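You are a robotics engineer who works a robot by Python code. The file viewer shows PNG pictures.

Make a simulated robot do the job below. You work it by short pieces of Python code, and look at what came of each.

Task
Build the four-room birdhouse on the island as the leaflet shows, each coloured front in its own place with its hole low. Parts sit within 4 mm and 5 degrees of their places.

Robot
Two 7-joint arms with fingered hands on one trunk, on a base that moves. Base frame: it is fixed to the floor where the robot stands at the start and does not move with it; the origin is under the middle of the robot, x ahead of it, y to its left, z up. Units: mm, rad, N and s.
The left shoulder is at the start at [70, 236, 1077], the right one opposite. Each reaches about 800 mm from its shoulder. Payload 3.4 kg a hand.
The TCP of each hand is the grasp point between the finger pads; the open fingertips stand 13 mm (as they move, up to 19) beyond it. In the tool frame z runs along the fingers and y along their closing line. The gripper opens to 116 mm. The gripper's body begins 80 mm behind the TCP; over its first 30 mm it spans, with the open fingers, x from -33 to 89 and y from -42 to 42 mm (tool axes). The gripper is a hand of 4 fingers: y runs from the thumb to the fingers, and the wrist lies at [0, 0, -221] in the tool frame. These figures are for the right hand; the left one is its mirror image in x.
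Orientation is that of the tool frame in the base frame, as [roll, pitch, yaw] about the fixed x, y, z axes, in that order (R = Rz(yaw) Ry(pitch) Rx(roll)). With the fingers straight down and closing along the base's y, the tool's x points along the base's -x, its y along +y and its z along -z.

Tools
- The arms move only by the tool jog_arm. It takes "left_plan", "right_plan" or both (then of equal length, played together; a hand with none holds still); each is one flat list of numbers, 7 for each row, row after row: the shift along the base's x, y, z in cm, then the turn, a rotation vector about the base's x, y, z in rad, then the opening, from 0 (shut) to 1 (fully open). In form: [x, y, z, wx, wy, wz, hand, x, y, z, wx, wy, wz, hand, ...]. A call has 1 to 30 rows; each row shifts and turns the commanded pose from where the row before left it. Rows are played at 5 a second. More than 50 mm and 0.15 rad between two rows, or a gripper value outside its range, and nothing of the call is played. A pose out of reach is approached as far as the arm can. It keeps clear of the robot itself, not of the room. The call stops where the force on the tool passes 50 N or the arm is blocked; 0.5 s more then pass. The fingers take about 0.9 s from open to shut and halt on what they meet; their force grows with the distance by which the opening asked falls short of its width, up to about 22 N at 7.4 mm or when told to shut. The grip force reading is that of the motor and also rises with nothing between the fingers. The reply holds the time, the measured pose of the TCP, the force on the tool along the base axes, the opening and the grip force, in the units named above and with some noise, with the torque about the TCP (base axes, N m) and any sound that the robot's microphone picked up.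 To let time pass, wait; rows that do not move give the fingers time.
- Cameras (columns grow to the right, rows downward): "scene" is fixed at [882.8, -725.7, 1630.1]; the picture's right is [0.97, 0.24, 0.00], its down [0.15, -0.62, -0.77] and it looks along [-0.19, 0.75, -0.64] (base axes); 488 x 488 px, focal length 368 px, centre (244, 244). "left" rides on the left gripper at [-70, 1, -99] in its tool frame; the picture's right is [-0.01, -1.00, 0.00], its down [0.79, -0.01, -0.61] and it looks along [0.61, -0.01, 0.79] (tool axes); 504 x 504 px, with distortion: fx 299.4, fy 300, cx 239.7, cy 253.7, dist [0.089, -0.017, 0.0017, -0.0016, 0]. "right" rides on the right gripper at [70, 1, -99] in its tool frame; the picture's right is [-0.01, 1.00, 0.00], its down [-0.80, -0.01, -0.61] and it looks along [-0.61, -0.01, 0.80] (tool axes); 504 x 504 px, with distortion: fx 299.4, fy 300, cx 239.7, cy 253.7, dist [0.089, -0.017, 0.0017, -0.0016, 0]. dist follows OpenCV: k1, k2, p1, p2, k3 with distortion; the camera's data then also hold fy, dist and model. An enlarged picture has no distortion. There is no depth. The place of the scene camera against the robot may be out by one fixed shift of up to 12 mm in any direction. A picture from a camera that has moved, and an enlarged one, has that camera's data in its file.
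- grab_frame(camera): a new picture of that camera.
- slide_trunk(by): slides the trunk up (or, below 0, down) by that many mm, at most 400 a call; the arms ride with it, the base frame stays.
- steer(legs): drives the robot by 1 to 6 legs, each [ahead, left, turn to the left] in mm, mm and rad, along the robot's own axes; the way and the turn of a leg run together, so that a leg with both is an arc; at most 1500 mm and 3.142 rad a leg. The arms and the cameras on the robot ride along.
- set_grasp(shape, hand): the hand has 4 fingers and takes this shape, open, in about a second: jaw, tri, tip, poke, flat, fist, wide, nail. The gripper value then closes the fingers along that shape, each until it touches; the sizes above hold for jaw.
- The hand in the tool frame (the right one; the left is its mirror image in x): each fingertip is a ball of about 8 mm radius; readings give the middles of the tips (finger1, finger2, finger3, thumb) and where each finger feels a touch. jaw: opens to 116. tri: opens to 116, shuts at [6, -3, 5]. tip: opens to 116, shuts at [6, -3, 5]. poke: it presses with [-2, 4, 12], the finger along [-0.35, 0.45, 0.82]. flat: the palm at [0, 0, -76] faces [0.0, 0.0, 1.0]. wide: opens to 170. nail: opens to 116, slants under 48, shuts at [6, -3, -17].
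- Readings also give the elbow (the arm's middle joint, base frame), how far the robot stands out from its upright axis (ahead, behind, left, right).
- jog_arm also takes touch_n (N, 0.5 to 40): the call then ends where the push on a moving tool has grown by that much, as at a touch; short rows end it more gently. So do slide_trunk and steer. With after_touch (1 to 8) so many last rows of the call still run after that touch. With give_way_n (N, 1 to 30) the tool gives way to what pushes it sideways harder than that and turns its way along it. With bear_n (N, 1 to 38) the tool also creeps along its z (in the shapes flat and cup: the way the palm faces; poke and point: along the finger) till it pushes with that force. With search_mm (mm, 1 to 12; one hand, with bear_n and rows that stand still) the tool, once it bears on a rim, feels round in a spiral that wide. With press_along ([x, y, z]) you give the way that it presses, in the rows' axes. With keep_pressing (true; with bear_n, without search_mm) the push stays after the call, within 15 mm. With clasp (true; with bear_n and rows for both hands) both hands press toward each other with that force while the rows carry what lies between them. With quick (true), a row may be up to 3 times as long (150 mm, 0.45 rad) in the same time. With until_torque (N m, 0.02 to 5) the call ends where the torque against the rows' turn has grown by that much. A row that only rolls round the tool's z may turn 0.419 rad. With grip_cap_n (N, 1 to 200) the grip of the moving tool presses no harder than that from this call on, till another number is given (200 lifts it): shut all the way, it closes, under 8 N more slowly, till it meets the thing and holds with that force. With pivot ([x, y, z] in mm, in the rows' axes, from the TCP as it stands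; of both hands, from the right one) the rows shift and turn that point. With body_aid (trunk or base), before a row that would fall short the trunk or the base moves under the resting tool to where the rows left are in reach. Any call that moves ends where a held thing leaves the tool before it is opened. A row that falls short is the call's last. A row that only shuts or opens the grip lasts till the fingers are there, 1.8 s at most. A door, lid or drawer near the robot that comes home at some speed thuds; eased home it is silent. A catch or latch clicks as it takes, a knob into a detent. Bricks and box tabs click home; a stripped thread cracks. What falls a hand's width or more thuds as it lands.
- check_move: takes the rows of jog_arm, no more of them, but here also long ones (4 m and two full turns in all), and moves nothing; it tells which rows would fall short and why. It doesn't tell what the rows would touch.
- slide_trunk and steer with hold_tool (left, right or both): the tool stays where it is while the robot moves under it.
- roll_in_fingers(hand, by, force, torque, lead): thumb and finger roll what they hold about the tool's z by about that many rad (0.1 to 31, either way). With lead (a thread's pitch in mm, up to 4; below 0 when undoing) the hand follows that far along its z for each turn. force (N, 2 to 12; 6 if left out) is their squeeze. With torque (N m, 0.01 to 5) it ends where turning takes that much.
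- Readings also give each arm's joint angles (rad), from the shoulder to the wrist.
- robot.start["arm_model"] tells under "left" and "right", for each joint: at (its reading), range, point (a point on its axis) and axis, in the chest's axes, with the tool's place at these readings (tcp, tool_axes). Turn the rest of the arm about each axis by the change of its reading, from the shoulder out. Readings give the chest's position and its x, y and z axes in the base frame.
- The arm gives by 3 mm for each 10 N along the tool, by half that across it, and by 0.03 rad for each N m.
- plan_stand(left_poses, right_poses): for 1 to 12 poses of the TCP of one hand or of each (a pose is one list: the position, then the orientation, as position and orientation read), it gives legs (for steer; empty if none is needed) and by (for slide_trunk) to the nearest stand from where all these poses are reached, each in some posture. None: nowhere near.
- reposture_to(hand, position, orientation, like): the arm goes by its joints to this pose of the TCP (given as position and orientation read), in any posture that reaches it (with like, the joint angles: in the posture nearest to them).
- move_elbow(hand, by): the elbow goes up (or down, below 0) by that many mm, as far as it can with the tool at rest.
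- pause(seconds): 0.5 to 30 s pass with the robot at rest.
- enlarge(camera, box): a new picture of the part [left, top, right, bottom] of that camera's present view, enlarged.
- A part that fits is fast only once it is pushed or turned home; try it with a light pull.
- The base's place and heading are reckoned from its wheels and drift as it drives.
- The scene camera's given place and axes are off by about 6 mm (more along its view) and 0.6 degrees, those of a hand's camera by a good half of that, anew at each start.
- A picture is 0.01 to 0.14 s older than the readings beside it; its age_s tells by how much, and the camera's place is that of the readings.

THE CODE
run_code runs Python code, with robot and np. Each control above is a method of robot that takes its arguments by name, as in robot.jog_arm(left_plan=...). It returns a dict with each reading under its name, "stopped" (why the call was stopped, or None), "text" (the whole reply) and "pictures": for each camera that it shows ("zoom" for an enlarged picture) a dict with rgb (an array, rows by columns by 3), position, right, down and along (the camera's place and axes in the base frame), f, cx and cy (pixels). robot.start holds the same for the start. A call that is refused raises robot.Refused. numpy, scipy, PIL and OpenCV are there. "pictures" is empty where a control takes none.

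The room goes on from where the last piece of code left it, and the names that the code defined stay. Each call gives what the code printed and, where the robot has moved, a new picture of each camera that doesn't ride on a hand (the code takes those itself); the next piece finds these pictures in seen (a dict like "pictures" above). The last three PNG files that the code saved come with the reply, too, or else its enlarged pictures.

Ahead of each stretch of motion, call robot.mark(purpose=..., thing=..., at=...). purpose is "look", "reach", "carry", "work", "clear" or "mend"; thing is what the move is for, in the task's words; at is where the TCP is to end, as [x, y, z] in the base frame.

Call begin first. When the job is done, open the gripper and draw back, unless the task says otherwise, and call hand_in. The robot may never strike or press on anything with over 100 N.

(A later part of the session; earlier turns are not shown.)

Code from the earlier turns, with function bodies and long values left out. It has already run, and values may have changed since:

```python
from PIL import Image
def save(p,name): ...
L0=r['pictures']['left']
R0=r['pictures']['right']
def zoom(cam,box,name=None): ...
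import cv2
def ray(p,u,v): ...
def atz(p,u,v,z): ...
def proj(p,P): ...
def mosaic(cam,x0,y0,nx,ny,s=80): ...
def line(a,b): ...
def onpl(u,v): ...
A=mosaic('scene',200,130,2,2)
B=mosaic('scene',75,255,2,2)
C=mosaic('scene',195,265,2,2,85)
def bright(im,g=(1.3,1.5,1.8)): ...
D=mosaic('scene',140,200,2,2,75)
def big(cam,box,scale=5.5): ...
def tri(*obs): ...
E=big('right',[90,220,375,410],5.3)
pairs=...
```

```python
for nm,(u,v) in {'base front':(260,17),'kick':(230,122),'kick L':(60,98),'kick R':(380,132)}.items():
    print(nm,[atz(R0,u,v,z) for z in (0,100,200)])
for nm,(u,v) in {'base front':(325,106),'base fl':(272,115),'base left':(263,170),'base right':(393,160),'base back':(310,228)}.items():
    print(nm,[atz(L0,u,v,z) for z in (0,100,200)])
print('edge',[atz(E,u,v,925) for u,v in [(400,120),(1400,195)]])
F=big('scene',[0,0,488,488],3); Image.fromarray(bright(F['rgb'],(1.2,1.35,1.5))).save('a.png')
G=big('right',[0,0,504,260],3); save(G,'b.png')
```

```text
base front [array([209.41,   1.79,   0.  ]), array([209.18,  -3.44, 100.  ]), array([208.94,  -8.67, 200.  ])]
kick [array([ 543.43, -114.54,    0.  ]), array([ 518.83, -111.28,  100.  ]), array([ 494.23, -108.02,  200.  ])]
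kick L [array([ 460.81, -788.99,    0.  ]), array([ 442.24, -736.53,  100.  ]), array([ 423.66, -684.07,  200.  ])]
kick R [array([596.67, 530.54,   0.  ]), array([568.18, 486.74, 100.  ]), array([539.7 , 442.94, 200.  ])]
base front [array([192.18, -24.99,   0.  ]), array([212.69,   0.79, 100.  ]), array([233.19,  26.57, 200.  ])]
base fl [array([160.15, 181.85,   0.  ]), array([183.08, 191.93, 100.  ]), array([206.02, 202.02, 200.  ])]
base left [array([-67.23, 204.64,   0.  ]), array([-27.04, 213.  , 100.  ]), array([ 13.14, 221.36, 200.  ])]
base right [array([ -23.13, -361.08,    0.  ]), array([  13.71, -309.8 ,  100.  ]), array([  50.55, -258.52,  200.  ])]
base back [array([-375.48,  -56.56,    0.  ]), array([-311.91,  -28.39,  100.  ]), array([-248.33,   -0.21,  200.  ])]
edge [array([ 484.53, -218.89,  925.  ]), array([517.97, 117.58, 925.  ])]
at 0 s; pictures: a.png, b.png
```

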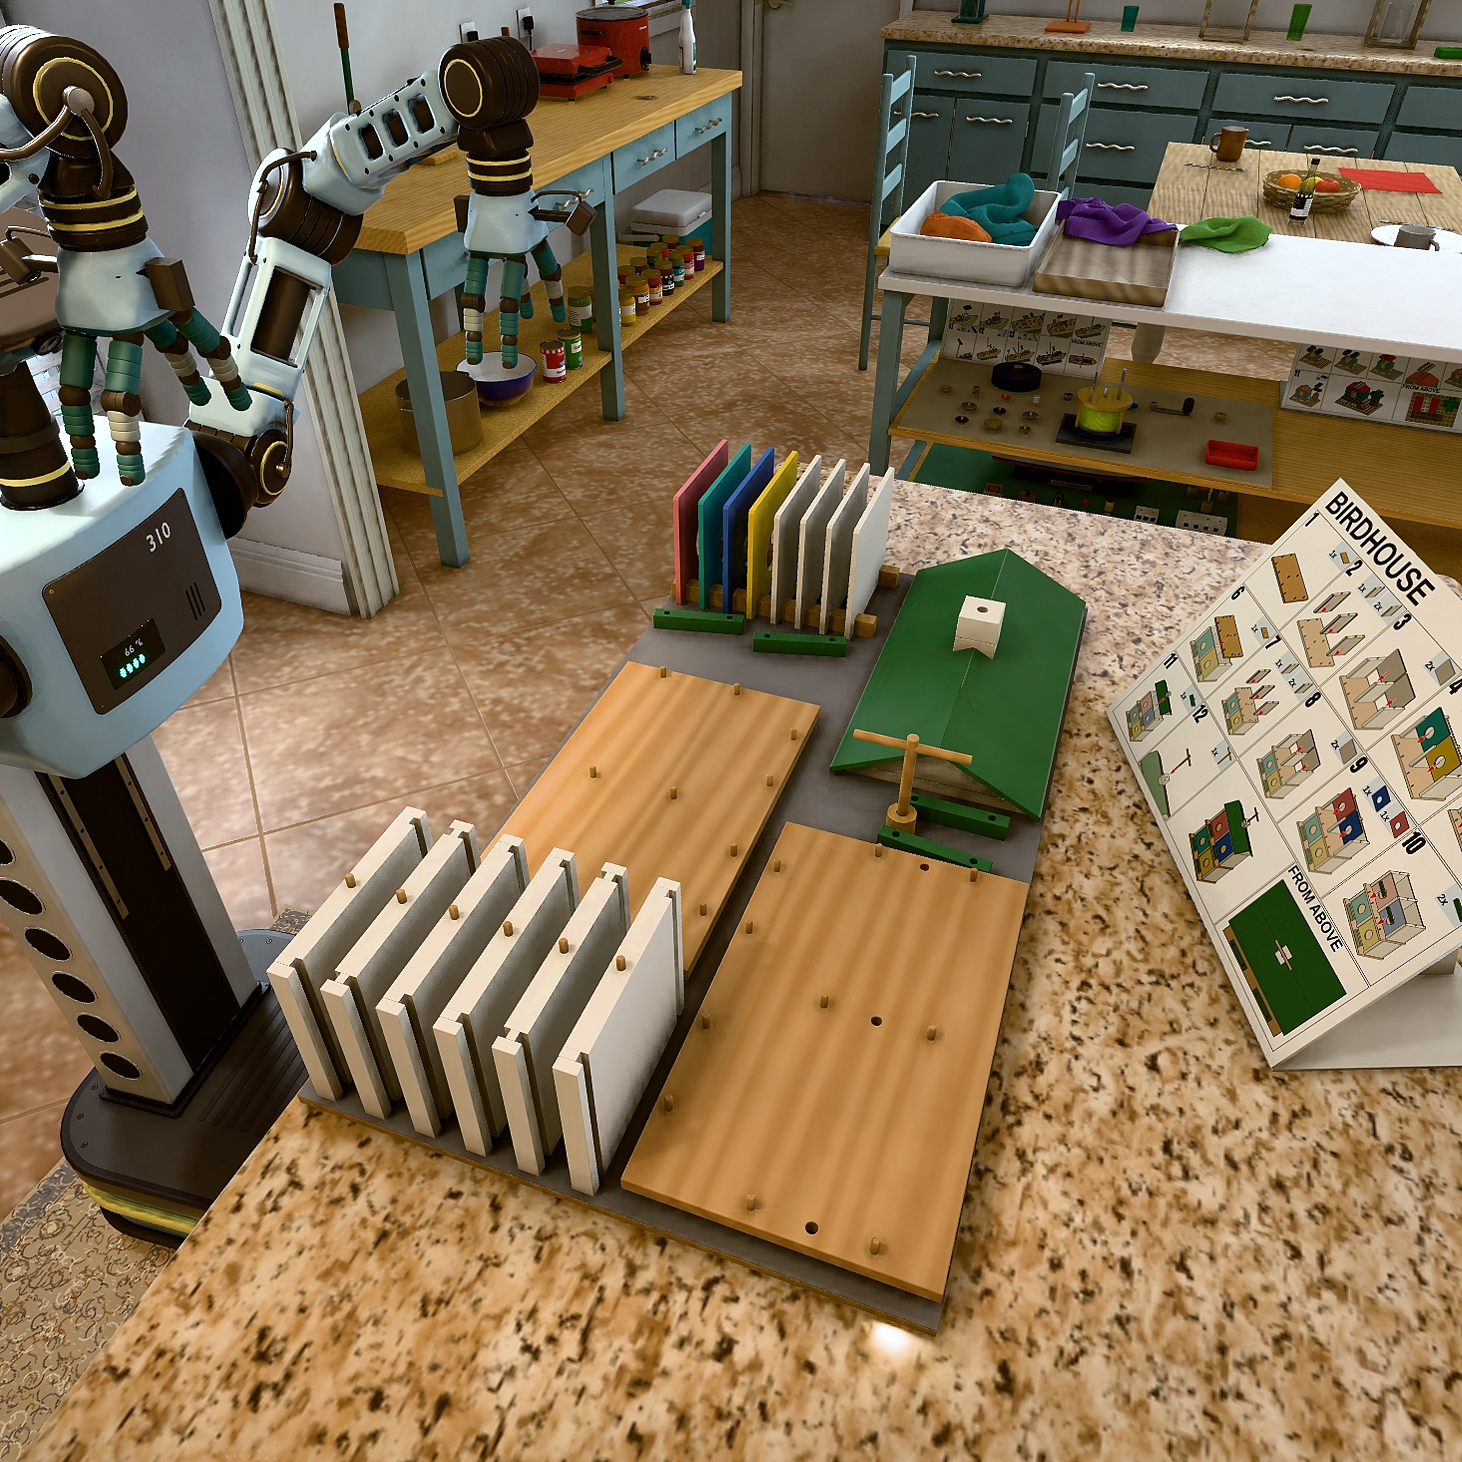

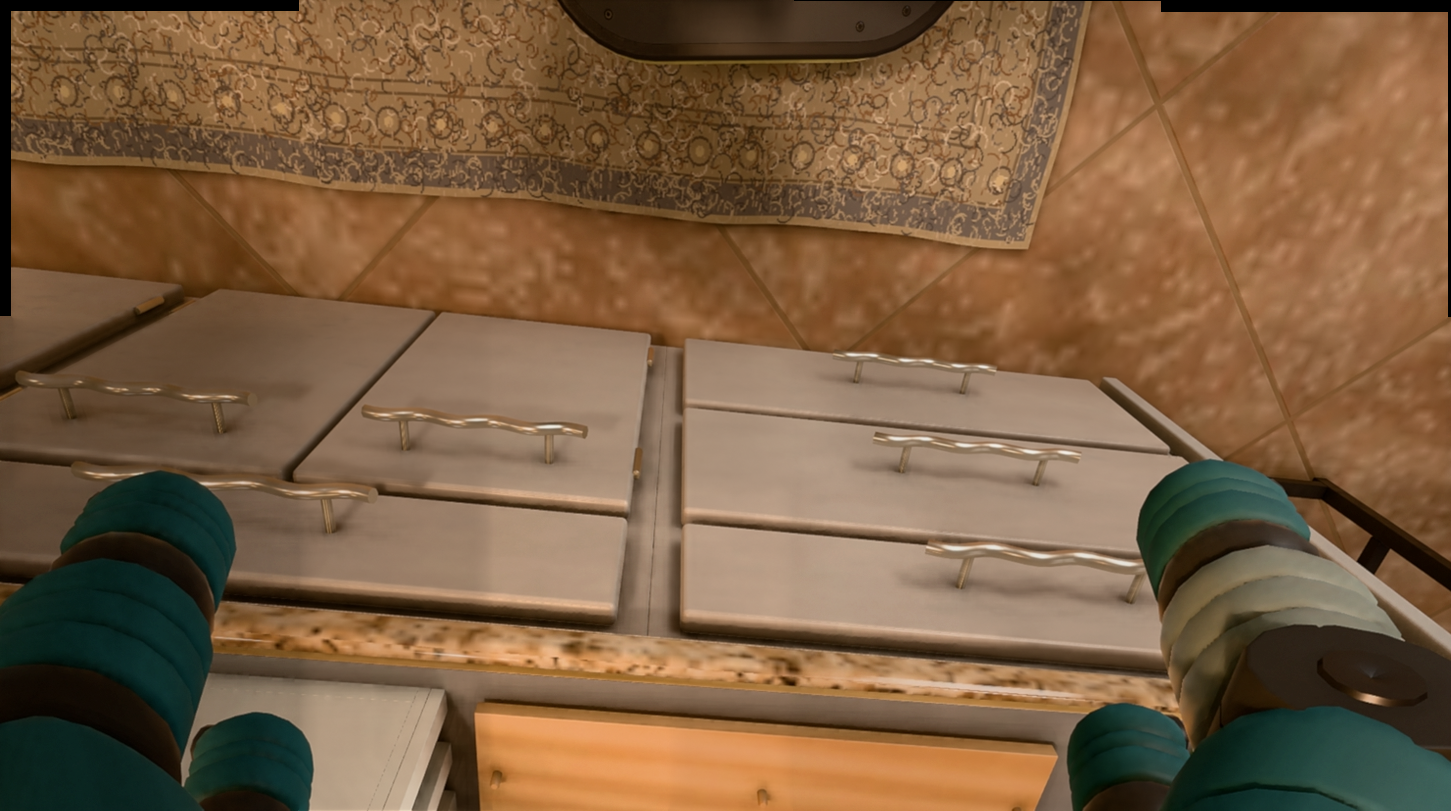

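```python
import time
from scipy.spatial.transform import Rotation as Ro
from scipy.optimize import least_squares
def camR(p):
    Rm=np.array([p['right'],p['down'],p['along']]).T
    U,_,Vt=np.linalg.svd(Rm); return U@Vt
def adj(p,dt,dr):
    q=dict(p); Rm=Ro.from_rotvec(dr).as_matrix()@camR(p); q['position']=np.array(p['position'])+dt
    q['right'],q['down'],q['along']=Rm.T; return q
pairs['perch hole a']=((A,600,901),(E,935,819))
pairs['roof far']=((A,892,866),(E,1046,940))
pairs.pop('roof far')
keys=list(pairs)
X0=np.array([tri(*pairs[k])[0] for k in keys])
planar=[['base back +y','base front +y','base front -y'],['dow +y back','dow +y front','dow m back','dow m front','p1','p2','p3','p4'],['w1','w2','w3','w4','w5','w6'],['floor c','floor c2','floor hole +y','floor hole m']]
def res(x):
    r=[x[0:3]/10,x[3:6]/0.006,x[6:9]/2.5,x[9:12]/0.004]; X=x[12:].reshape(-1,3)
    for k,P in zip(keys,X):
        (p,u,v),(q,u2,v2)=pairs[k]
        r.append(proj(adj(p,x[0:3],x[3:6]),P)[0]-[u,v]); r.append(proj(adj(q,x[6:9],x[9:12]),P)[0]-[u2,v2])
    for g in planar:
        z=np.array([X[keys.index(k),2] for k in g]); r.append((z-z.mean())/0.3)
    return np.concatenate(r)
s=least_squares(res,np.r_[np.zeros(12),X0.ravel()],x_scale='jac',loss='soft_l1')
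print(s.x[:3],s.x[3:6]*1000,s.x[6:9],s.x[9:12]*1000,np.std(s.fun))
X=s.x[12:].reshape(-1,3); XX=dict(zip(keys,X))
d=XX['base front +y']-XX['base front -y']; yaw=np.arctan2(d[1],d[0])-np.pi/2; print(yaw)
Rk=Ro.from_euler('z',yaw).as_matrix()
for k in keys: print(k,XX[k],(XX[k]-XX['base back +y']*[1,1,0])@Rk)
sc_dt,sc_dr=s.x[:3],s.x[3:6]; r_dt,r_dr=s.x[6:9],s.x[9:12]
```

```text
[-3.3  -4.46 -2.74] [-2.7  -8.32  6.68] [0.2  0.26 0.17] [ 6.64  0.91 -1.27] 0.49759594949961156
-0.10549548821438437
base back +y [548.28 149.7  945.69] [  0.     0.   945.69]
base front +y [756.2  127.11 945.69] [209.14  -0.58 945.69]
base front -y [ 719.31 -221.24  945.58] [ 209.14 -350.87  945.58]
dow +y back [591.14 132.85 956.88] [ 44.4  -12.25 956.88]
dow +y front [670.43 124.39 956.84] [124.13 -12.31 956.84]
dow m back [573.78 -28.78 956.93] [  44.16 -174.8   956.93]
dow m front [653.1  -37.29 956.81] [ 123.93 -174.92  956.81]
p1 [740.85  70.05 956.95] [199.88 -58.94 956.95]
p2 [733.35   0.72 956.94] [ 199.73 -128.67  956.94]
p3 [723.09 -92.57 956.99] [ 199.35 -222.52  956.99]
p4 [ 715.57 -162.18  957.01] [ 199.2  -292.53  957.01]
floor c [759.54 -47.85 951.58] [ 230.89 -174.21  951.58]
floor c2 [967.76 -68.31 951.4 ] [ 440.11 -172.63  951.4 ]
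floor hole +y [882.39 -71.77 951.5 ] [ 355.57 -185.06  951.5 ]
floor hole m [ 866.06 -234.22  951.6 ] [ 356.44 -348.33  951.6 ]
w1 [ 522.74 -220.   1066.36] [  13.53 -370.34 1066.36]
w2 [ 562.7  -224.37 1066.38] [  53.73 -370.47 1066.38]
w3 [ 602.73 -228.85 1066.35] [  94.01 -370.71 1066.35]
w4 [ 642.73 -232.93 1066.37] [ 134.21 -370.56 1066.37]
w5 [ 682.1  -236.7  1066.51] [ 173.77 -370.16 1066.51]
w6 [ 721.95 -240.11 1066.3 ] [ 213.75 -369.36 1066.3 ]
perch hole [921.85 -46.77 943.82] [ 392.18 -156.05  943.82]
perch2 hole [863.54  18.46 943.7 ] [327.33 -97.31 943.7 ]
perch2 hole b [933.01  10.43 943.87] [397.26 -97.99 943.87]
T top [ 855.34   -8.96 1035.92] [ 322.06 -125.45 1035.92]
roof c [781.73  47.85 937.54] [242.88 -76.71 937.54]
perch hole a [853.62 -31.21 943.61] [ 322.69 -147.76  943.61]
at 0 s; pictures: none, as the robot has not moved
```

```python
def SC(p): return adj(p,sc_dt,sc_dr)
def vert(p,top,bot,ztop):
    P=atz(p,*top,ztop); zs=np.linspace(ztop-200,ztop,2001)
    uv=proj(p,np.c_[np.tile(P[:2],(len(zs),1)),zs]); e=np.linalg.norm(uv-np.array(bot),axis=1); i=e.argmin(); return P,zs[i],e[i]
print('wall',vert(SC(B),(713,629),(750,873),1066.4))
print('perch',vert(SC(A),(826,885),(822,913),943.8))
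print('floor',vert(SC(C),(682,953),(680,970),951.5))
print('floor',vert(SC(C),(67,733),(71,751),951.5))
def crop(cam,c,s=40):
    return zoom(cam,[c[0]-s//2,c[1]-s//2,c[0]+s//2,c[1]+s//2])
ims=[crop('scene',c) for c in [(305,430),(210,395),(268,240),(335,270),(225,325),(110,362)]]
im=np.vstack([np.hstack([i['rgb'] for i in ims[:3]]),np.hstack([i['rgb'] for i in ims[3:]])])
Image.fromarray(bright(im,(1.8,2.1,2.5))).save('a.png')
```

```text
wall (array([ 706.22, -399.45, 1066.4 ]), np.float64(927.5000000000001), np.float64(1.288785027384519))
perch (array([947.3 ,   3.58, 943.8 ]), np.float64(927.0), np.float64(2.4663972946326544))
floor (array([ 933.41, -416.54,  951.5 ]), np.float64(940.0), np.float64(2.8346669132147757))
floor (array([ 725.13, -396.13,  951.5 ]), np.float64(939.3), np.float64(1.9532073695679155))
at 0 s; pictures: a.png
```

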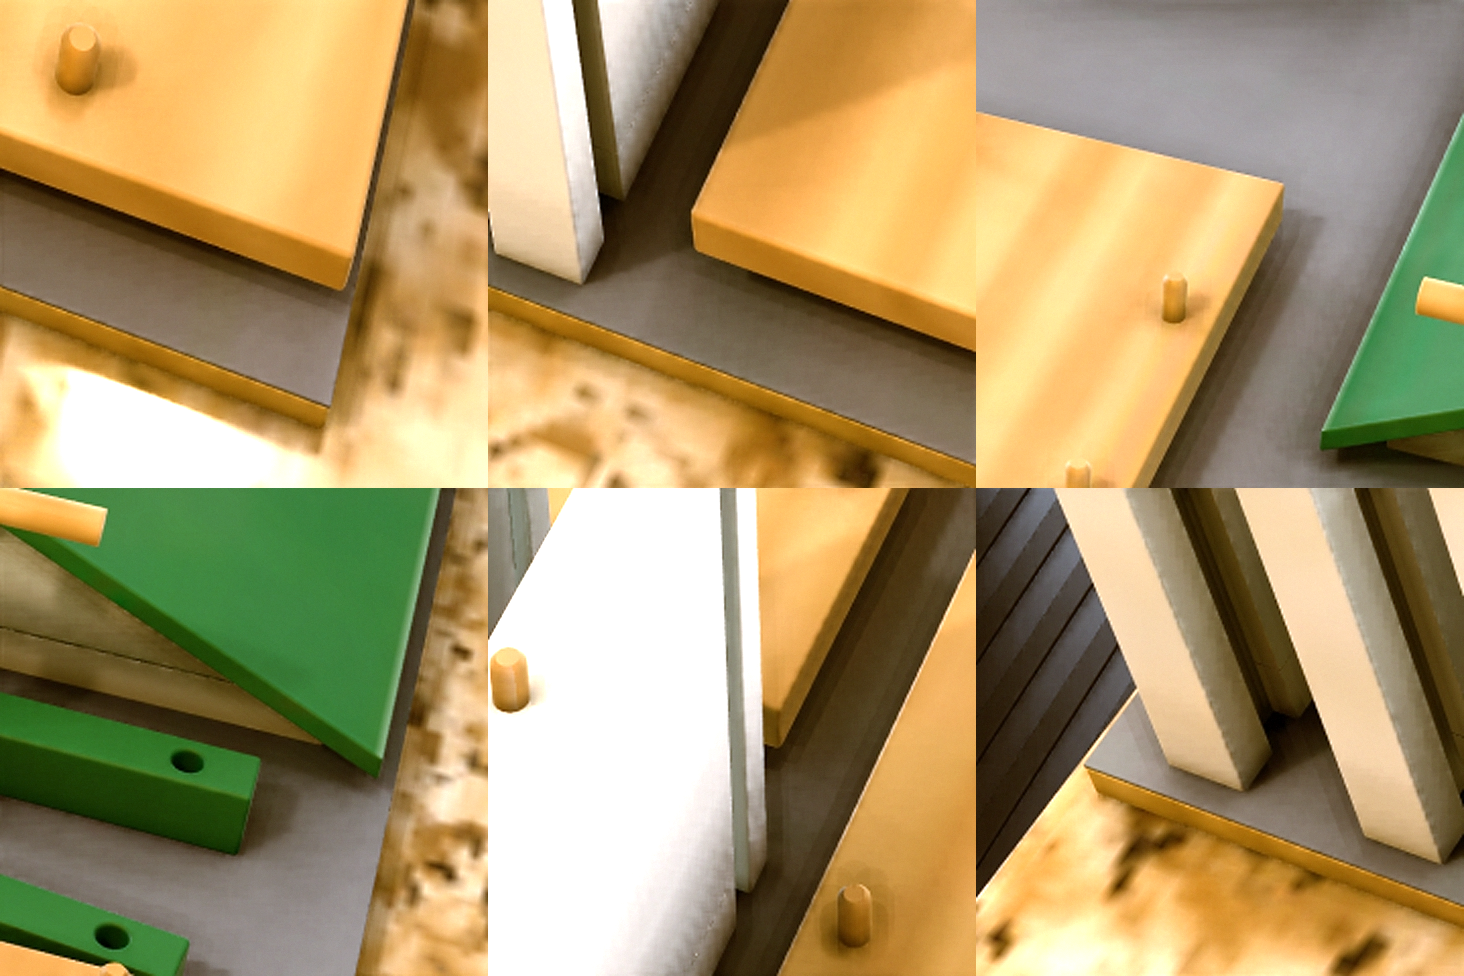

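```python
AM=robot.start['arm_model']
def rot(ax,t):
    ax=np.asarray(ax,float); ax=ax/np.linalg.norm(ax); Kx=np.array([[0,-ax[2],ax[1]],[ax[2],0,-ax[0]],[-ax[1],ax[0],0]])
    return np.eye(3)+np.sin(t)*Kx+(1-np.cos(t))*Kx@Kx
def fk(h,q,full=False):
    m=AM[h]; R=np.eye(3); t=np.zeros(3); pts=[];axs=[]
    for i in range(7):
        p=np.array(m['point'][i]); a=np.array(m['axis'][i])
        pts.append(R@p+t); axs.append(R@a)
        Ri=rot(a,q[i]-m['at'][i]); ti=p-Ri@p
        t=R@ti+t; R=R@Ri
    P=R@np.array(m['tcp'])+t; Rt=R@np.array(m['tool_axes']).T
    return (P,Rt,np.array(pts),np.array(axs)) if full else (P,Rt)
for h in ('left','right'):
    for q in ([0]*7,[0,0,0,1.57,0,0,0],[0.8,1.2,0,1.57,0,0,0],[0.8,1.2,0,1.57,0,1,0]):
        P,Rt,pts,axs=fk(h,q,True); print(h,q,'tcp',P,'elb',pts[3],'wr',pts[5],'x',Rt[:,0],'z',Rt[:,2])
st=robot.start
for h in ('left','right'):
    P,Rt=fk(h,st[h+'_joint angles']); print(np.array(st['chest axes']).T@P+st['chest position'],st[h+'_position'])
print(st['text'])
```

```text
left [0, 0, 0, 0, 0, 0, 0] tcp [  69.48  235.85 -797.97] elb [  97.37  235.44 -273.05] wr [  69.11  235.63 -576.57] x [-0.  1.  0.] z [ 0.  0. -1.]
left [0, 0, 0, 1.57, 0, 0, 0] tcp [ 622.26  235.52 -301.35] elb [  97.37  235.44 -273.05] wr [ 400.86  235.44 -301.55] x [0. 1. 0.] z [ 1. -0.  0.]
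left [0.8, 1.2, 0, 1.57, 0, 0, 0] tcp [532.02 517.16 321.97] elb [159.41 490.22 -47.84] wr [378.03 517.09 162.89] x [-0.67  0.36  0.65] z [0.7  0.   0.72]
left [0.8, 1.2, 0, 1.57, 0, 1, 0] tcp [412.8  343.47 295.8 ] elb [159.41 490.22 -47.84] wr [378.03 517.09 162.89] x [-0.67  0.36  0.65] z [ 0.16 -0.78  0.6 ]
right [0, 0, 0, 0, 0, 0, 0] tcp [  69.54 -236.26 -798.37] elb [  97.36 -236.71 -273.39] wr [  69.24 -236.49 -576.97] x [-0.  1.  0.] z [ 0.  0. -1.]
right [0, 0, 0, 1.57, 0, 0, 0] tcp [ 622.31 -236.63 -301.63] elb [  97.36 -236.71 -273.39] wr [ 400.91 -236.69 -301.76] x [-0.  1.  0.] z [1. 0. 0.]
right [0.8, 1.2, 0, 1.57, 0, 0, 0] tcp [ 532.12 -519.12  321.29] elb [ 159.4  -491.82  -48.45] wr [ 378.02 -518.83  162.32] x [ 0.67  0.36 -0.65] z [ 0.7  -0.    0.72]
right [0.8, 1.2, 0, 1.57, 0, 1, 0] tcp [ 412.91 -345.37  295.41] elb [ 159.4  -491.82  -48.45] wr [ 378.02 -518.83  162.32] x [ 0.67  0.36 -0.65] z [0.16 0.78 0.6 ]
[ 389.68  314.17 1221.48] [392.7, 316.5, 1221.1]
[ 273.4   -71.2  1271.15] [275.6, -70.5, 1270.7]
clock: 0.0
left_position: [392.7, 316.5, 1221.1]
left_orientation: [-3.141, -0.001, -3.141]
left_force: [0.8, 0.5, -0.6]
left_wrist_torque: [0.0, -0.01, 0.04]
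left_gripper_width: 116.0
left_grip_force: 0.0
left_shape: jaw
left_fingertips: [[-19.0, 65.4, 5.0], [18.9, 66.2, 5.7], [18.9, -66.8, 4.6], [-19.3, -66.4, 6.0]]
left_joint angles: [-0.154, 2.515, 0.599, 1.314, 2.478, -1.979, 1.895]
left_elbow: [127.9, 383.8, 1302.1]
right_position: [275.6, -70.5, 1270.7]
right_orientation: [3.142, -0.001, -3.141]
right_force: [-0.2, 0.4, 0.3]
right_wrist_torque: [-0.03, 0.01, -0.01]
right_gripper_width: 115.9
right_grip_force: 0.0
right_shape: jaw
right_fingertips: [[19.2, 66.2, 5.0], [-18.7, 66.4, 4.6], [-18.7, -66.0, 5.3], [19.3, -65.5, 5.5]]
right_joint angles: [2.946, 0.307, -1.957, 1.321, 2.812, -2.011, -0.529]
right_elbow: [134.9, -293.6, 1338.0]
trunk travel left (down, up): [-584.0, 356.0]
robot x, y, heading: [-0.1, -3.2, -0.002]
stands out: [487.0, 263.0, 458.0, 367.0]
chest position: [1.4, 0.8, 1077.0]
chest axes: [[1.0, 0.0, -0.0016], [0.0, 1.0, -0.0007], [0.0016, 0.0007, 1.0]]
at 0 s; pictures: none, as the robot has not moved
```

```python
def Rdown(phi,tx=0,ty=0):
    x=np.array([np.cos(phi),np.sin(phi),0]); z=np.array([0,0,-1.]); R=np.c_[x,np.cross(z,x),z]
    return Ro.from_rotvec([tx,ty,0]).as_matrix()@R
def ik(h,P,R,q0,wpost=0.0,qref=None,iters=150):
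    lo,hi=np.array(AM[h]['range']).T; q=np.array(q0,float); mid=(lo+hi)/2; half=(hi-lo)/2
    for it in range(iters):
        p,Rt,pts,axs=fk(h,q,True)
        e=np.r_[(P-p)/300,Ro.from_matrix(R@Rt.T).as_rotvec()]
        J=np.vstack([np.cross(axs,p-pts).T/300,axs.T])
        Jp=J.T@np.linalg.inv(J@J.T+1e-4*np.eye(6))
        dq=Jp@e
        if wpost:
            g=-((q-mid)/half)**5/half if qref is None else (qref-q)
            dq+=(np.eye(7)-np.linalg.pinv(J)@J)@g*wpost*(it<iters-15)
        n=np.abs(dq).max()
        if n>0.3: dq*=0.3/n
        q=np.clip(q+dq,lo,hi)
        if not wpost and n<1e-5: break
    p,Rt,pts,axs=fk(h,q,True)
    return q,np.linalg.norm(P-p),np.linalg.norm(Ro.from_matrix(R@Rt.T).as_rotvec()),pts[3]
def scan(h,a,b,z,phi,trunk,q0,stand=(-260,-215),tx=0,ty=0,tag=''):
    q,ep,er,el=ik(h,np.array([a-stand[0],b-stand[1],z-trunk]),Rdown(phi,tx,ty),q0,0.3)
    print(f'{h} {tag:10s} q={q} err={ep:.1f},{er:.3f} elbow={el.round()}')
    return q
pi=np.pi
for trunk in (1300,1420):
  print('trunk',trunk)
  qR=[0.6,1.2,0,1.3,0,-1.4,0]
  for tag,a,b,z,phi in [('w6',206,-450,1056,pi/2),('w1',6,-450,1056,pi/2),('w1 up',6,-450,1220,pi/2),('-b wall',85,-338,1075,pi),('+b wall',85,-12,1075,pi),('+b up',85,-12,1240,pi),('floor',275,-348,950,pi/2),('floor put',165,-175,1100,-pi/2)]:
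    scan('right',a,b,z,phi,trunk,qR,tag=tag)
  for tag,a,b,z,phi in [('white',215,200,1056,pi/2),('red',20,200,1056,pi/2),('back -b',20,-256,1220,pi/2),('front -b',150,-256,1360,pi/2),('back +b',20,-94,1220,pi/2),('perch4',362,-98,940,0),('perch3',357,-152,940,0),('perch1',50,80,940,0),('perchput',200,-256,960,pi/2),('roof',343,110,1010,0),('roofput',85,-175,1330,0)]:
    scan('left',a,b,z,phi,trunk,qR,tag=tag)
```

```text
trunk 1300
right w6         q=[ 1.55  0.97 -1.62  1.83  1.55 -1.51  0.86] err=0.0,0.000 elbow=[ 247. -446.   -4.]
right w1         q=[ 0.84  1.46 -0.95  2.51  1.44 -1.59  1.17] err=42.7,0.140 elbow=[ 120. -506.  -24.]
right w1 up      q=[ 2.06  1.35 -1.44  2.48  2.14 -1.84  1.22] err=0.0,0.000 elbow=[ 144. -497.   45.]
right -b wall    q=[ 1.71  0.82 -1.72  2.26  1.61 -1.47 -0.14] err=0.0,0.000 elbow=[ 274. -418.   25.]
right +b wall    q=[ 1.61 -0.4  -1.62  1.12  1.63 -1.53 -0.03] err=9.6,0.019 elbow=[ 309. -104.    8.]
right +b up      q=[-1.    2.57  1.53  1.58  2.14 -1.45  0.11] err=281.8,0.718 elbow=[ 275. -362.  132.]
right floor      q=[ 1.26  0.47 -1.51  1.29  1.32 -1.42  0.83] err=0.0,0.000 elbow=[ 313. -336.  -77.]
right floor put  q=[ 0.59 -0.4  -0.25  1.6  -0.8  -2.01  3.  ] err=211.3,0.550 elbow=[ 231. -123. -191.]
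left white      q=[ 1.34  1.25 -1.36  1.59  1.5  -1.57  0.33] err=0.0,0.000 elbow=[179. 486. -19.]
left red        q=[-0.8   1.02  0.91  2.34  1.32 -1.85  0.32] err=0.0,0.000 elbow=[ -8. 480. -98.]
left back -b    q=[ 2.1   0.21 -1.52  1.93  2.11 -1.53  1.73] err=0.0,0.000 elbow=[304. 263. 140.]
left front -b   q=[ 2.27  0.02 -1.59  1.1   2.21 -1.87  1.17] err=0.0,0.000 elbow=[278. 213. 176.]
left back +b    q=[ 2.13  0.85 -1.55  2.34  2.15 -1.63  1.51] err=0.0,0.000 elbow=[239. 421. 109.]
left perch4     q=[ 1.27 -0.11 -1.09  0.21  1.   -1.38 -1.27] err=3.7,0.008 elbow=[329. 180. -66.]
left perch3     q=[ 1.31 -0.28 -1.02  0.03  0.91 -1.34 -1.25] err=15.0,0.020 elbow=[319. 136. -52.]
left perch1     q=[ 0.21  1.41 -0.7   2.32  1.12 -1.34 -0.7 ] err=0.0,0.000 elbow=[103. 502. -55.]
left perchput   q=[ 1.33  0.09 -1.64  1.3   1.36 -1.42  1.23] err=0.0,0.000 elbow=[335. 232. -67.]
left roof       q=[ 1.37  0.62 -1.42  0.88  1.43 -1.5  -1.32] err=0.0,0.000 elbow=[303. 372. -42.]
left roofput    q=[-0.75  2.57  1.48  1.73  2.35 -1.71 -0.26] err=40.0,0.141 elbow=[238. 360. 178.]
trunk 1420
right w6         q=[ 1.1   0.9  -1.41  1.71  1.25 -1.4   0.81] err=0.0,0.000 elbow=[ 242. -433.  -84.]
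right w1         q=[ 0.34  1.3  -0.95  2.48  0.94 -1.43  1.12] err=0.0,0.000 elbow=[ 116. -494.  -85.]
right w1 up      q=[ 1.15  1.46 -1.05  2.51  1.65 -1.66  1.18] err=39.3,0.139 elbow=[ 124. -506.   -9.]
right -b wall    q=[ 1.24  0.8  -1.66  2.16  1.19 -1.43 -0.17] err=0.0,0.000 elbow=[ 267. -413.  -71.]
right +b wall    q=[ 1.18 -0.4  -1.61  1.    1.21 -1.49 -0.11] err=22.5,0.038 elbow=[ 291. -104.  -91.]
right +b up      q=[ 1.75 -0.4  -1.6   1.11  1.77 -1.55 -0.05] err=9.9,0.020 elbow=[ 305. -104.   42.]
right floor      q=[ 0.89  0.27 -1.18  0.96  0.94 -1.33  0.63] err=0.0,0.000 elbow=[ 286. -285. -161.]
right floor put  q=[ 0.31 -0.4  -0.24  1.53 -0.63 -2.01  3.  ] err=156.1,0.401 elbow=[ 170. -124. -229.]
left white      q=[ 0.84  1.13 -1.04  1.47  1.29 -1.4   0.28] err=0.0,0.000 elbow=[182. 472. -82.]
left red        q=[-0.74  0.89  0.51  2.21  0.98 -1.6   0.21] err=0.0,0.000 elbow=[ -22.  456. -136.]
left back -b    q=[ 1.85  0.17 -1.69  2.05  1.79 -1.38  1.84] err=0.0,0.000 elbow=[333. 255.  73.]
left front -b   q=[ 2.06  0.14 -1.63  1.46  2.05 -1.64  1.32] err=0.0,0.000 elbow=[312. 246. 128.]
left back +b    q=[ 1.83  0.86 -1.71  2.49  1.72 -1.47  1.61] err=0.0,0.000 elbow=[262. 424.  47.]
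left perch4     q=[ 0.98  0.   -1.01  0.47  0.78 -1.28 -1.17] err=50.7,0.060 elbow=[ 303.  212. -140.]
left perch3     q=[ 1.09 -0.28 -0.96  0.03  0.72 -1.15 -1.23] err=57.8,0.080 elbow=[ 304.  138. -104.]
left perch1     q=[ 0.05  1.12 -0.76  2.01  0.82 -1.22 -0.8 ] err=0.0,0.000 elbow=[  96.  473. -135.]
left perchput   q=[ 0.97 -0.03 -1.48  0.99  1.01 -1.33  1.05] err=0.0,0.000 elbow=[ 295.  200. -151.]
left roof       q=[ 1.1   0.37 -1.01  0.48  1.05 -1.34 -1.53] err=0.0,0.000 elbow=[ 310.  312. -106.]
left roofput    q=[-0.95  2.57  1.39  1.99  2.13 -1.47 -0.14] err=23.4,0.091 elbow=[270. 361. 140.]
at 0 s; pictures: none, as the robot has not moved
```

```python
O0=XX['base back +y']*[1,1,0]
def toK(P): return (np.array(P)-O0)@Rk
def kz(p,u,v,z): return toK(atz(SC(p),u,v,z))
print('perch1',kz(A,135,451,943.7),kz(A,261,461,943.7),'corners',kz(A,107,455,943.7),kz(A,289,468,943.7),kz(A,111,444,943.7))
print('perch2',kz(A,338,498,943.7),kz(A,470,506,943.7))
print('perch3',kz(A,600,901,943.7),kz(A,757,956,943.7))
print('perch4',kz(A,637,829,943.7),kz(A,794,868,943.7),kz(A,831,868,943.7),kz(A,826,885,943.7))
bots=[(160,435),(205,445),(254,452),(303,464),(350,474),(400,485),(451,495),(502,504)]
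tops=[(153,220),(204,228),(255,237),(306,245),(358,257),(411,268),(465,279),(520,288)]
far=[(253,100),(299,108),(346,115),(394,123),(442,131),(491,140),(540,148),(590,156)]
for b_,t_,f_ in zip(bots,tops,far):
    P,z,e=vert(SC(A),b_,t_,927.5) if 0 else (None,None,None)
    Pb=atz(SC(A),*b_,927.5); zs=np.linspace(1000,1100,1001); uv=proj(SC(A),np.c_[np.tile(Pb[:2],(len(zs),1)),zs]); e=np.linalg.norm(uv-t_,axis=1)
    print(toK(Pb),zs[e.argmin()],e.min().round(1),kz(A,*t_,1063),kz(A,*f_,1065))
print('roof',kz(A,467,766,937.5),kz(A,892,866,937.5),kz(A,644,365,937.5))
for z in (985,990,995): print('ridge',z,kz(A,826,321,z),kz(A,690,722,z))
for z in (1010,1015,1020,1025): print('chim',z,kz(A,774,444,z),kz(A,743,418,z),kz(A,823,432,z),kz(A,727,460,z),kz(A,812,475,z))
print('T',kz(A,634,706,1035.9),kz(A,516,697,1028),kz(A,753,751,1028), kz(A,611,857,952))
print('mat',kz(C,0,778,927.5),kz(B,146,669,927.5))
for nm,pts in {'w1':[(372,83),(407,92),(126,430),(84,416)],'w2':[(468,110),(505,120),(236,469),(192,455)],'w3':[(569,138),(606,149),(350,506),(305,491)],'w4':[(673,166),(711,177),(469,547),(422,532)],'w5':[(776,196),(815,206),(590,588),(541,572)],'w6':[(883,226),(924,237),(713,629),(664,613)]}.items():
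    print(nm,[kz(B,*p,1066.4)[:2] for p in pts])
```

```text
perch1 [  0.57 101.31 943.7 ] [ 68.44 116.84 943.7 ] corners [-12.17  92.22 943.7 ] [ 85.   115.92 943.7 ] [-14.45 102.96 943.7 ]
perch2 [119.09  98.53 943.7 ] [186.97 116.57 943.7 ]
perch3 [ 322.75 -147.54  943.7 ] [ 392.18 -155.9   943.7 ]
perch4 [327.3  -97.54 943.7 ] [397.29 -97.56 943.7 ] [412.46 -91.81 943.7 ] [ 412.18 -103.19  943.7 ]
[ -2.56 143.69 927.5 ] 1062.2 1.0 [  -2.45  142.1  1063.  ] [  -2.94  292.95 1065.  ]
[ 24.99 143.31 927.5 ] 1063.0 1.8 [  25.85  143.62 1063.  ] [  25.27  292.66 1065.  ]
[ 53.24 146.56 927.5 ] 1061.6 0.2 [  54.24  144.12 1063.  ] [  53.27  293.81 1065.  ]
[ 82.94 145.09 927.5 ] 1063.4 1.5 [  81.92  145.61 1063.  ] [  81.9   293.94 1065.  ]
[110.56 145.11 927.5 ] 1062.0 0.1 [ 111.14  143.28 1063.  ] [ 110.21  294.06 1065.  ]
[139.71 144.79 927.5 ] 1061.5 0.8 [ 140.05  142.15 1063.  ] [ 139.05  293.18 1065.  ]
[168.72 145.59 927.5 ] 1060.6 1.6 [ 169.02  141.23 1063.  ] [ 167.2   293.51 1065.  ]
[197.14 147.3  927.5 ] 1060.3 1.4 [ 197.51  142.45 1063.  ] [ 195.55  294.04 1065.  ]
roof [242.85 -76.98 937.5 ] [437.43 -74.16 937.5 ] [239.48 299.84 937.5 ]
ridge 985 [337.08 304.33 985.  ] [339.16 -66.26 985.  ]
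ridge 990 [337.74 295.42 990.  ] [339.81 -72.28 990.  ]
ridge 995 [338.4  286.51 995.  ] [340.45 -78.3  995.  ]
chim 1010 [ 336.3   129.79 1010.  ] [ 317.18  147.93 1010.  ] [ 357.35  149.52 1010.  ] [ 317.22  107.2  1010.  ] [ 358.79  109.08 1010.  ]
chim 1015 [ 337.    121.93 1015.  ] [ 318.03  139.93 1015.  ] [ 357.87  141.5  1015.  ] [ 318.06   99.53 1015.  ] [ 359.31  101.39 1015.  ]
chim 1020 [ 337.69  114.08 1020.  ] [ 318.88  131.92 1020.  ] [ 358.4   133.49 1020.  ] [ 318.91   91.85 1020.  ] [ 359.82   93.71 1020.  ]
chim 1025 [ 338.39  106.22 1025.  ] [ 319.73  123.92 1025.  ] [ 358.92  125.47 1025.  ] [ 319.76   84.18 1025.  ] [ 360.33   86.02 1025.  ]
T [ 322.04 -125.76 1035.9 ] [ 273.19 -128.06 1028.  ] [ 372.56 -126.89 1028.  ] [ 321.95 -127.97  952.  ]
mat [ 211.99 -535.77  927.5 ] [ -14.11 -536.36  927.5 ]
w1 [array([  -0.84, -371.13]), array([  13.48, -370.69]), array([  14.77, -530.31]), array([  -0.75, -530.45])]
w2 [array([  38.78, -370.96]), array([  53.68, -370.72]), array([  55.09, -530.67]), array([  39.48, -531.03])]
w3 [array([  79.3 , -370.62]), array([  94.05, -370.81]), array([  94.88, -529.99]), array([  79.23, -530.14])]
w4 [array([ 119.74, -369.91]), array([ 134.43, -369.99]), array([ 135.61, -530.02]), array([ 119.91, -530.37])]
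w5 [array([ 159.25, -370.19]), array([ 173.66, -369.72]), array([ 175.61, -529.84]), array([ 159.67, -530.1 ])]
w6 [array([ 198.95, -369.99]), array([ 213.8 , -369.71]), array([ 214.89, -529.47]), array([ 199.44, -529.72])]
at 0 s; pictures: none, as the robot has not moved
```

```python
Gc=adj(G,r_dt,r_dr)
for nm,uv,zs in [('top drawer top',(800,640),(860,880)),('low drawer bottom',(800,348),(80,100,120)),('low handle',(915,361),(230,260,290)),('mid handle',(975,447),(500,530,560)),('top handle',(1040,556),(760,790)),('base front',(750,62),(100,200))]:
    print(nm,[toK(atz(Gc,*uv,z)) for z in zs])
print('robot',toK([-0.1,-3.2,0]))
def fromK(P): return Rk@np.array(P,float)+O0
print(fromK([-256,-170,0]))
```

```text
top drawer top [array([ -16.15, -152.12,  860.  ]), array([ -27.92, -156.11,  880.  ])]
low drawer bottom [array([-13.62, -72.6 ,  80.  ]), array([-18.31, -75.41, 100.  ]), array([-23.01, -78.23, 120.  ])]
low handle [array([-47.02,  47.81, 230.  ]), array([-54.12,  39.88, 260.  ]), array([-61.22,  31.94, 290.  ])]
mid handle [array([-37.34,  54.55, 500.  ]), array([-46.97,  43.92, 530.  ]), array([-56.6 ,  33.28, 560.  ])]
top handle [array([-45.21,  33.76, 760.  ]), array([-58.55,  19.63, 790.  ])]
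base front [array([-316.1 , -182.43,  100.  ]), array([-316.16, -188.07,  200.  ])]
robot [-529.23 -209.8     0.  ]
[275.8    7.61   0.  ]
at 0 s; pictures: none, as the robot has not moved
```

```python
LOG=[]
def show(r,hs=('left','right')):
    LOG.append({k:v for k,v in r.items() if k!='pictures'})
    global last; last=r
    print('t',r['clock'],'stopped:',r['stopped'])
    for h in hs:
        print(h,r[h+'_position'],r[h+'_orientation'],'F',r[h+'_force'],'T',r[h+'_wrist_torque'],'w',r[h+'_gripper_width'],'g',r[h+'_grip_force'],'q',r[h+'_joint angles'])
    known=('clock','left_','right_','trunk travel','robot x','stands out','chest')
    extra=[l for l in r['text'].split('\n') if not l.startswith(known)]
    if extra: print(extra)
tgt=fromK([-270,-170,0]); print(tgt)
robot.mark(purpose='reach',thing='side wall',at=list(fromK([206,-450,1150]).round()))
th=yaw+0.002; d=np.array([tgt[0]+0.1,tgt[1]+3.2]); 
v=Ro.from_euler('z',-th/2+0.002).as_matrix()[:2,:2]@d
r=robot.steer(legs=[[float(v[0]),float(v[1]),float(th)]]); show(r); print(r['robot x, y, heading'],r['stands out'])
r=robot.slide_trunk(by=340,hold_tool='both'); show(r); print(r['text'])
```

```text
[261.88   9.08   0.  ]
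t 6.5 stopped: stopped in leg 1: the robot was blocked (the scanner: something stands in the base's way); the commanded pose is now the measured one
left [661.8, 289.2, 1220.1] [-3.14, -0.002, 3.045] F [-0.4, -0.5, -0.3] T [0.04, -0.02, -0.01] w 116.0 g 0.1 q [-0.154, 2.515, 0.599, 1.312, 2.478, -1.981, 1.895]
right [509.4, -84.3, 1269.5] [-3.141, -0.001, 3.046] F [-0.2, 0.4, -0.4] T [-0.02, -0.02, 0.01] w 115.9 g 0.2 q [2.944, 0.307, -1.957, 1.321, 2.812, -2.011, -0.529]
['stops so far: 1', "stopped in leg 1: the robot was blocked (the scanner: something stands in the base's way); the commanded pose is now the measured one"]
[240.3, 12.3, -0.1] [487.0, 263.0, 458.0, 367.0]
t 11.9 stopped: None
left [659.6, 288.1, 1219.7] [-3.14, -0.002, 3.047] F [-0.5, -0.4, -0.5] T [0.0, 0.01, 0.0] w 116.0 g 0.0 q [-0.33, 2.145, 0.223, 2.135, 1.974, -1.168, 2.211]
right [508.9, -83.8, 1269.2] [-3.14, -0.001, 3.046] F [-0.2, 0.0, 0.3] T [0.01, 0.02, -0.03] w 115.9 g 0.0 q [2.759, 0.372, -2.231, 2.363, 2.473, -0.941, -0.284]
['stops so far: 1']
clock: 11.9
left_position: [659.6, 288.1, 1219.7]
left_orientation: [-3.14, -0.002, 3.047]
left_force: [-0.5, -0.4, -0.5]
left_wrist_torque: [0.0, 0.01, 0.0]
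left_gripper_width: 116.0
left_grip_force: 0.0
left_shape: jaw
left_fingertips: [[-19.0, 65.4, 5.0], [18.9, 66.2, 5.7], [18.9, -66.8, 4.6], [-19.3, -66.4, 6.0]]
left_joint angles: [-0.33, 2.145, 0.223, 2.135, 1.974, -1.168, 2.211]
left_elbow: [431.7, 461.3, 1551.7]
right_position: [508.9, -83.8, 1269.2]
right_orientation: [-3.14, -0.001, 3.046]
right_force: [-0.2, 0.0, 0.3]
right_wrist_torque: [0.01, 0.02, -0.03]
right_gripper_width: 115.9
right_grip_force: 0.0
right_shape: jaw
right_fingertips: [[19.2, 66.2, 5.0], [-18.7, 66.4, 4.6], [-18.7, -66.0, 5.3], [19.3, -65.5, 5.5]]
right_joint angles: [2.759, 0.372, -2.231, 2.363, 2.473, -0.941, -0.284]
right_elbow: [395.0, -317.7, 1652.1]
trunk travel left (down, up): [-924.0, 16.0]
robot x, y, heading: [240.3, 12.3, -0.1]
stands out: [487.0, 263.0, 541.0, 385.0]
chest position: [242.5, 14.2, 1414.5]
chest axes: [[0.9954, -0.0959, -0.0019], [0.0959, 0.9954, -0.0009], [0.0019, 0.0007, 1.0]]
stops so far: 1
at 12 s; pictures: scene
```

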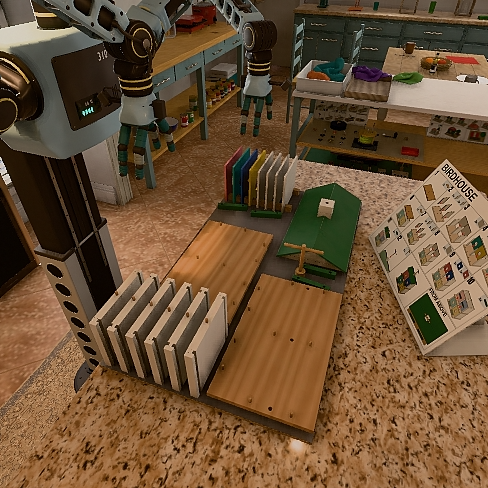

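```python
VIEWS={}
def full(cam,scale=3,box=None):
    p=big(cam,box or [0,0,504,430],scale)
    return p
def state(): 
    r=robot.grab_frame(camera='scene'); return r
r=state(); print([k for k in r.keys()])
VIEWS['r1']=full('right'); VIEWS['l1']=full('left')
save(VIEWS['r1'],'a.png'); save(VIEWS['l1'],'b.png')
for k in ('r1','l1'): print({a:b for a,b in VIEWS[k].items() if a!='rgb'},VIEWS[k]['rgb'].shape)
for i in range(3):
    p=robot.grab_frame(camera='right')['pictures']['right']; print(p['position'],p['along']*1000)
```

```text
['stopped', 'text', 'taken', 'pictures']
{'position': array([ 439.4,  -77. , 1368.5]), 'right': array([ 0.11,  0.99, -0.  ]), 'down': array([ 0.79, -0.08,  0.61]), 'along': array([ 0.6 , -0.06, -0.8 ]), 'f': 898.1999999999999, 'cx': np.float64(695.7042373809263), 'cy': np.float64(735.2205564648118)} (1285, 1453, 3)
{'position': array([ 730.4,  283.3, 1319.3]), 'right': array([-0.09, -1.  ,  0.  ]), 'down': array([-0.79,  0.07,  0.61]), 'along': array([-0.61,  0.05, -0.79]), 'f': 898.1999999999999, 'cx': np.float64(695.7042373809263), 'cy': np.float64(735.2205564648118)} (1285, 1453, 3)
[ 439.4  -77.  1368.5] [ 601.6  -64.9 -796.2]
[ 439.4  -77.  1368.5] [ 601.6  -64.9 -796.2]
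[ 439.4  -77.  1368.5] [ 601.6  -64.9 -796.2]
at 12 s; pictures: a.png, b.png
```

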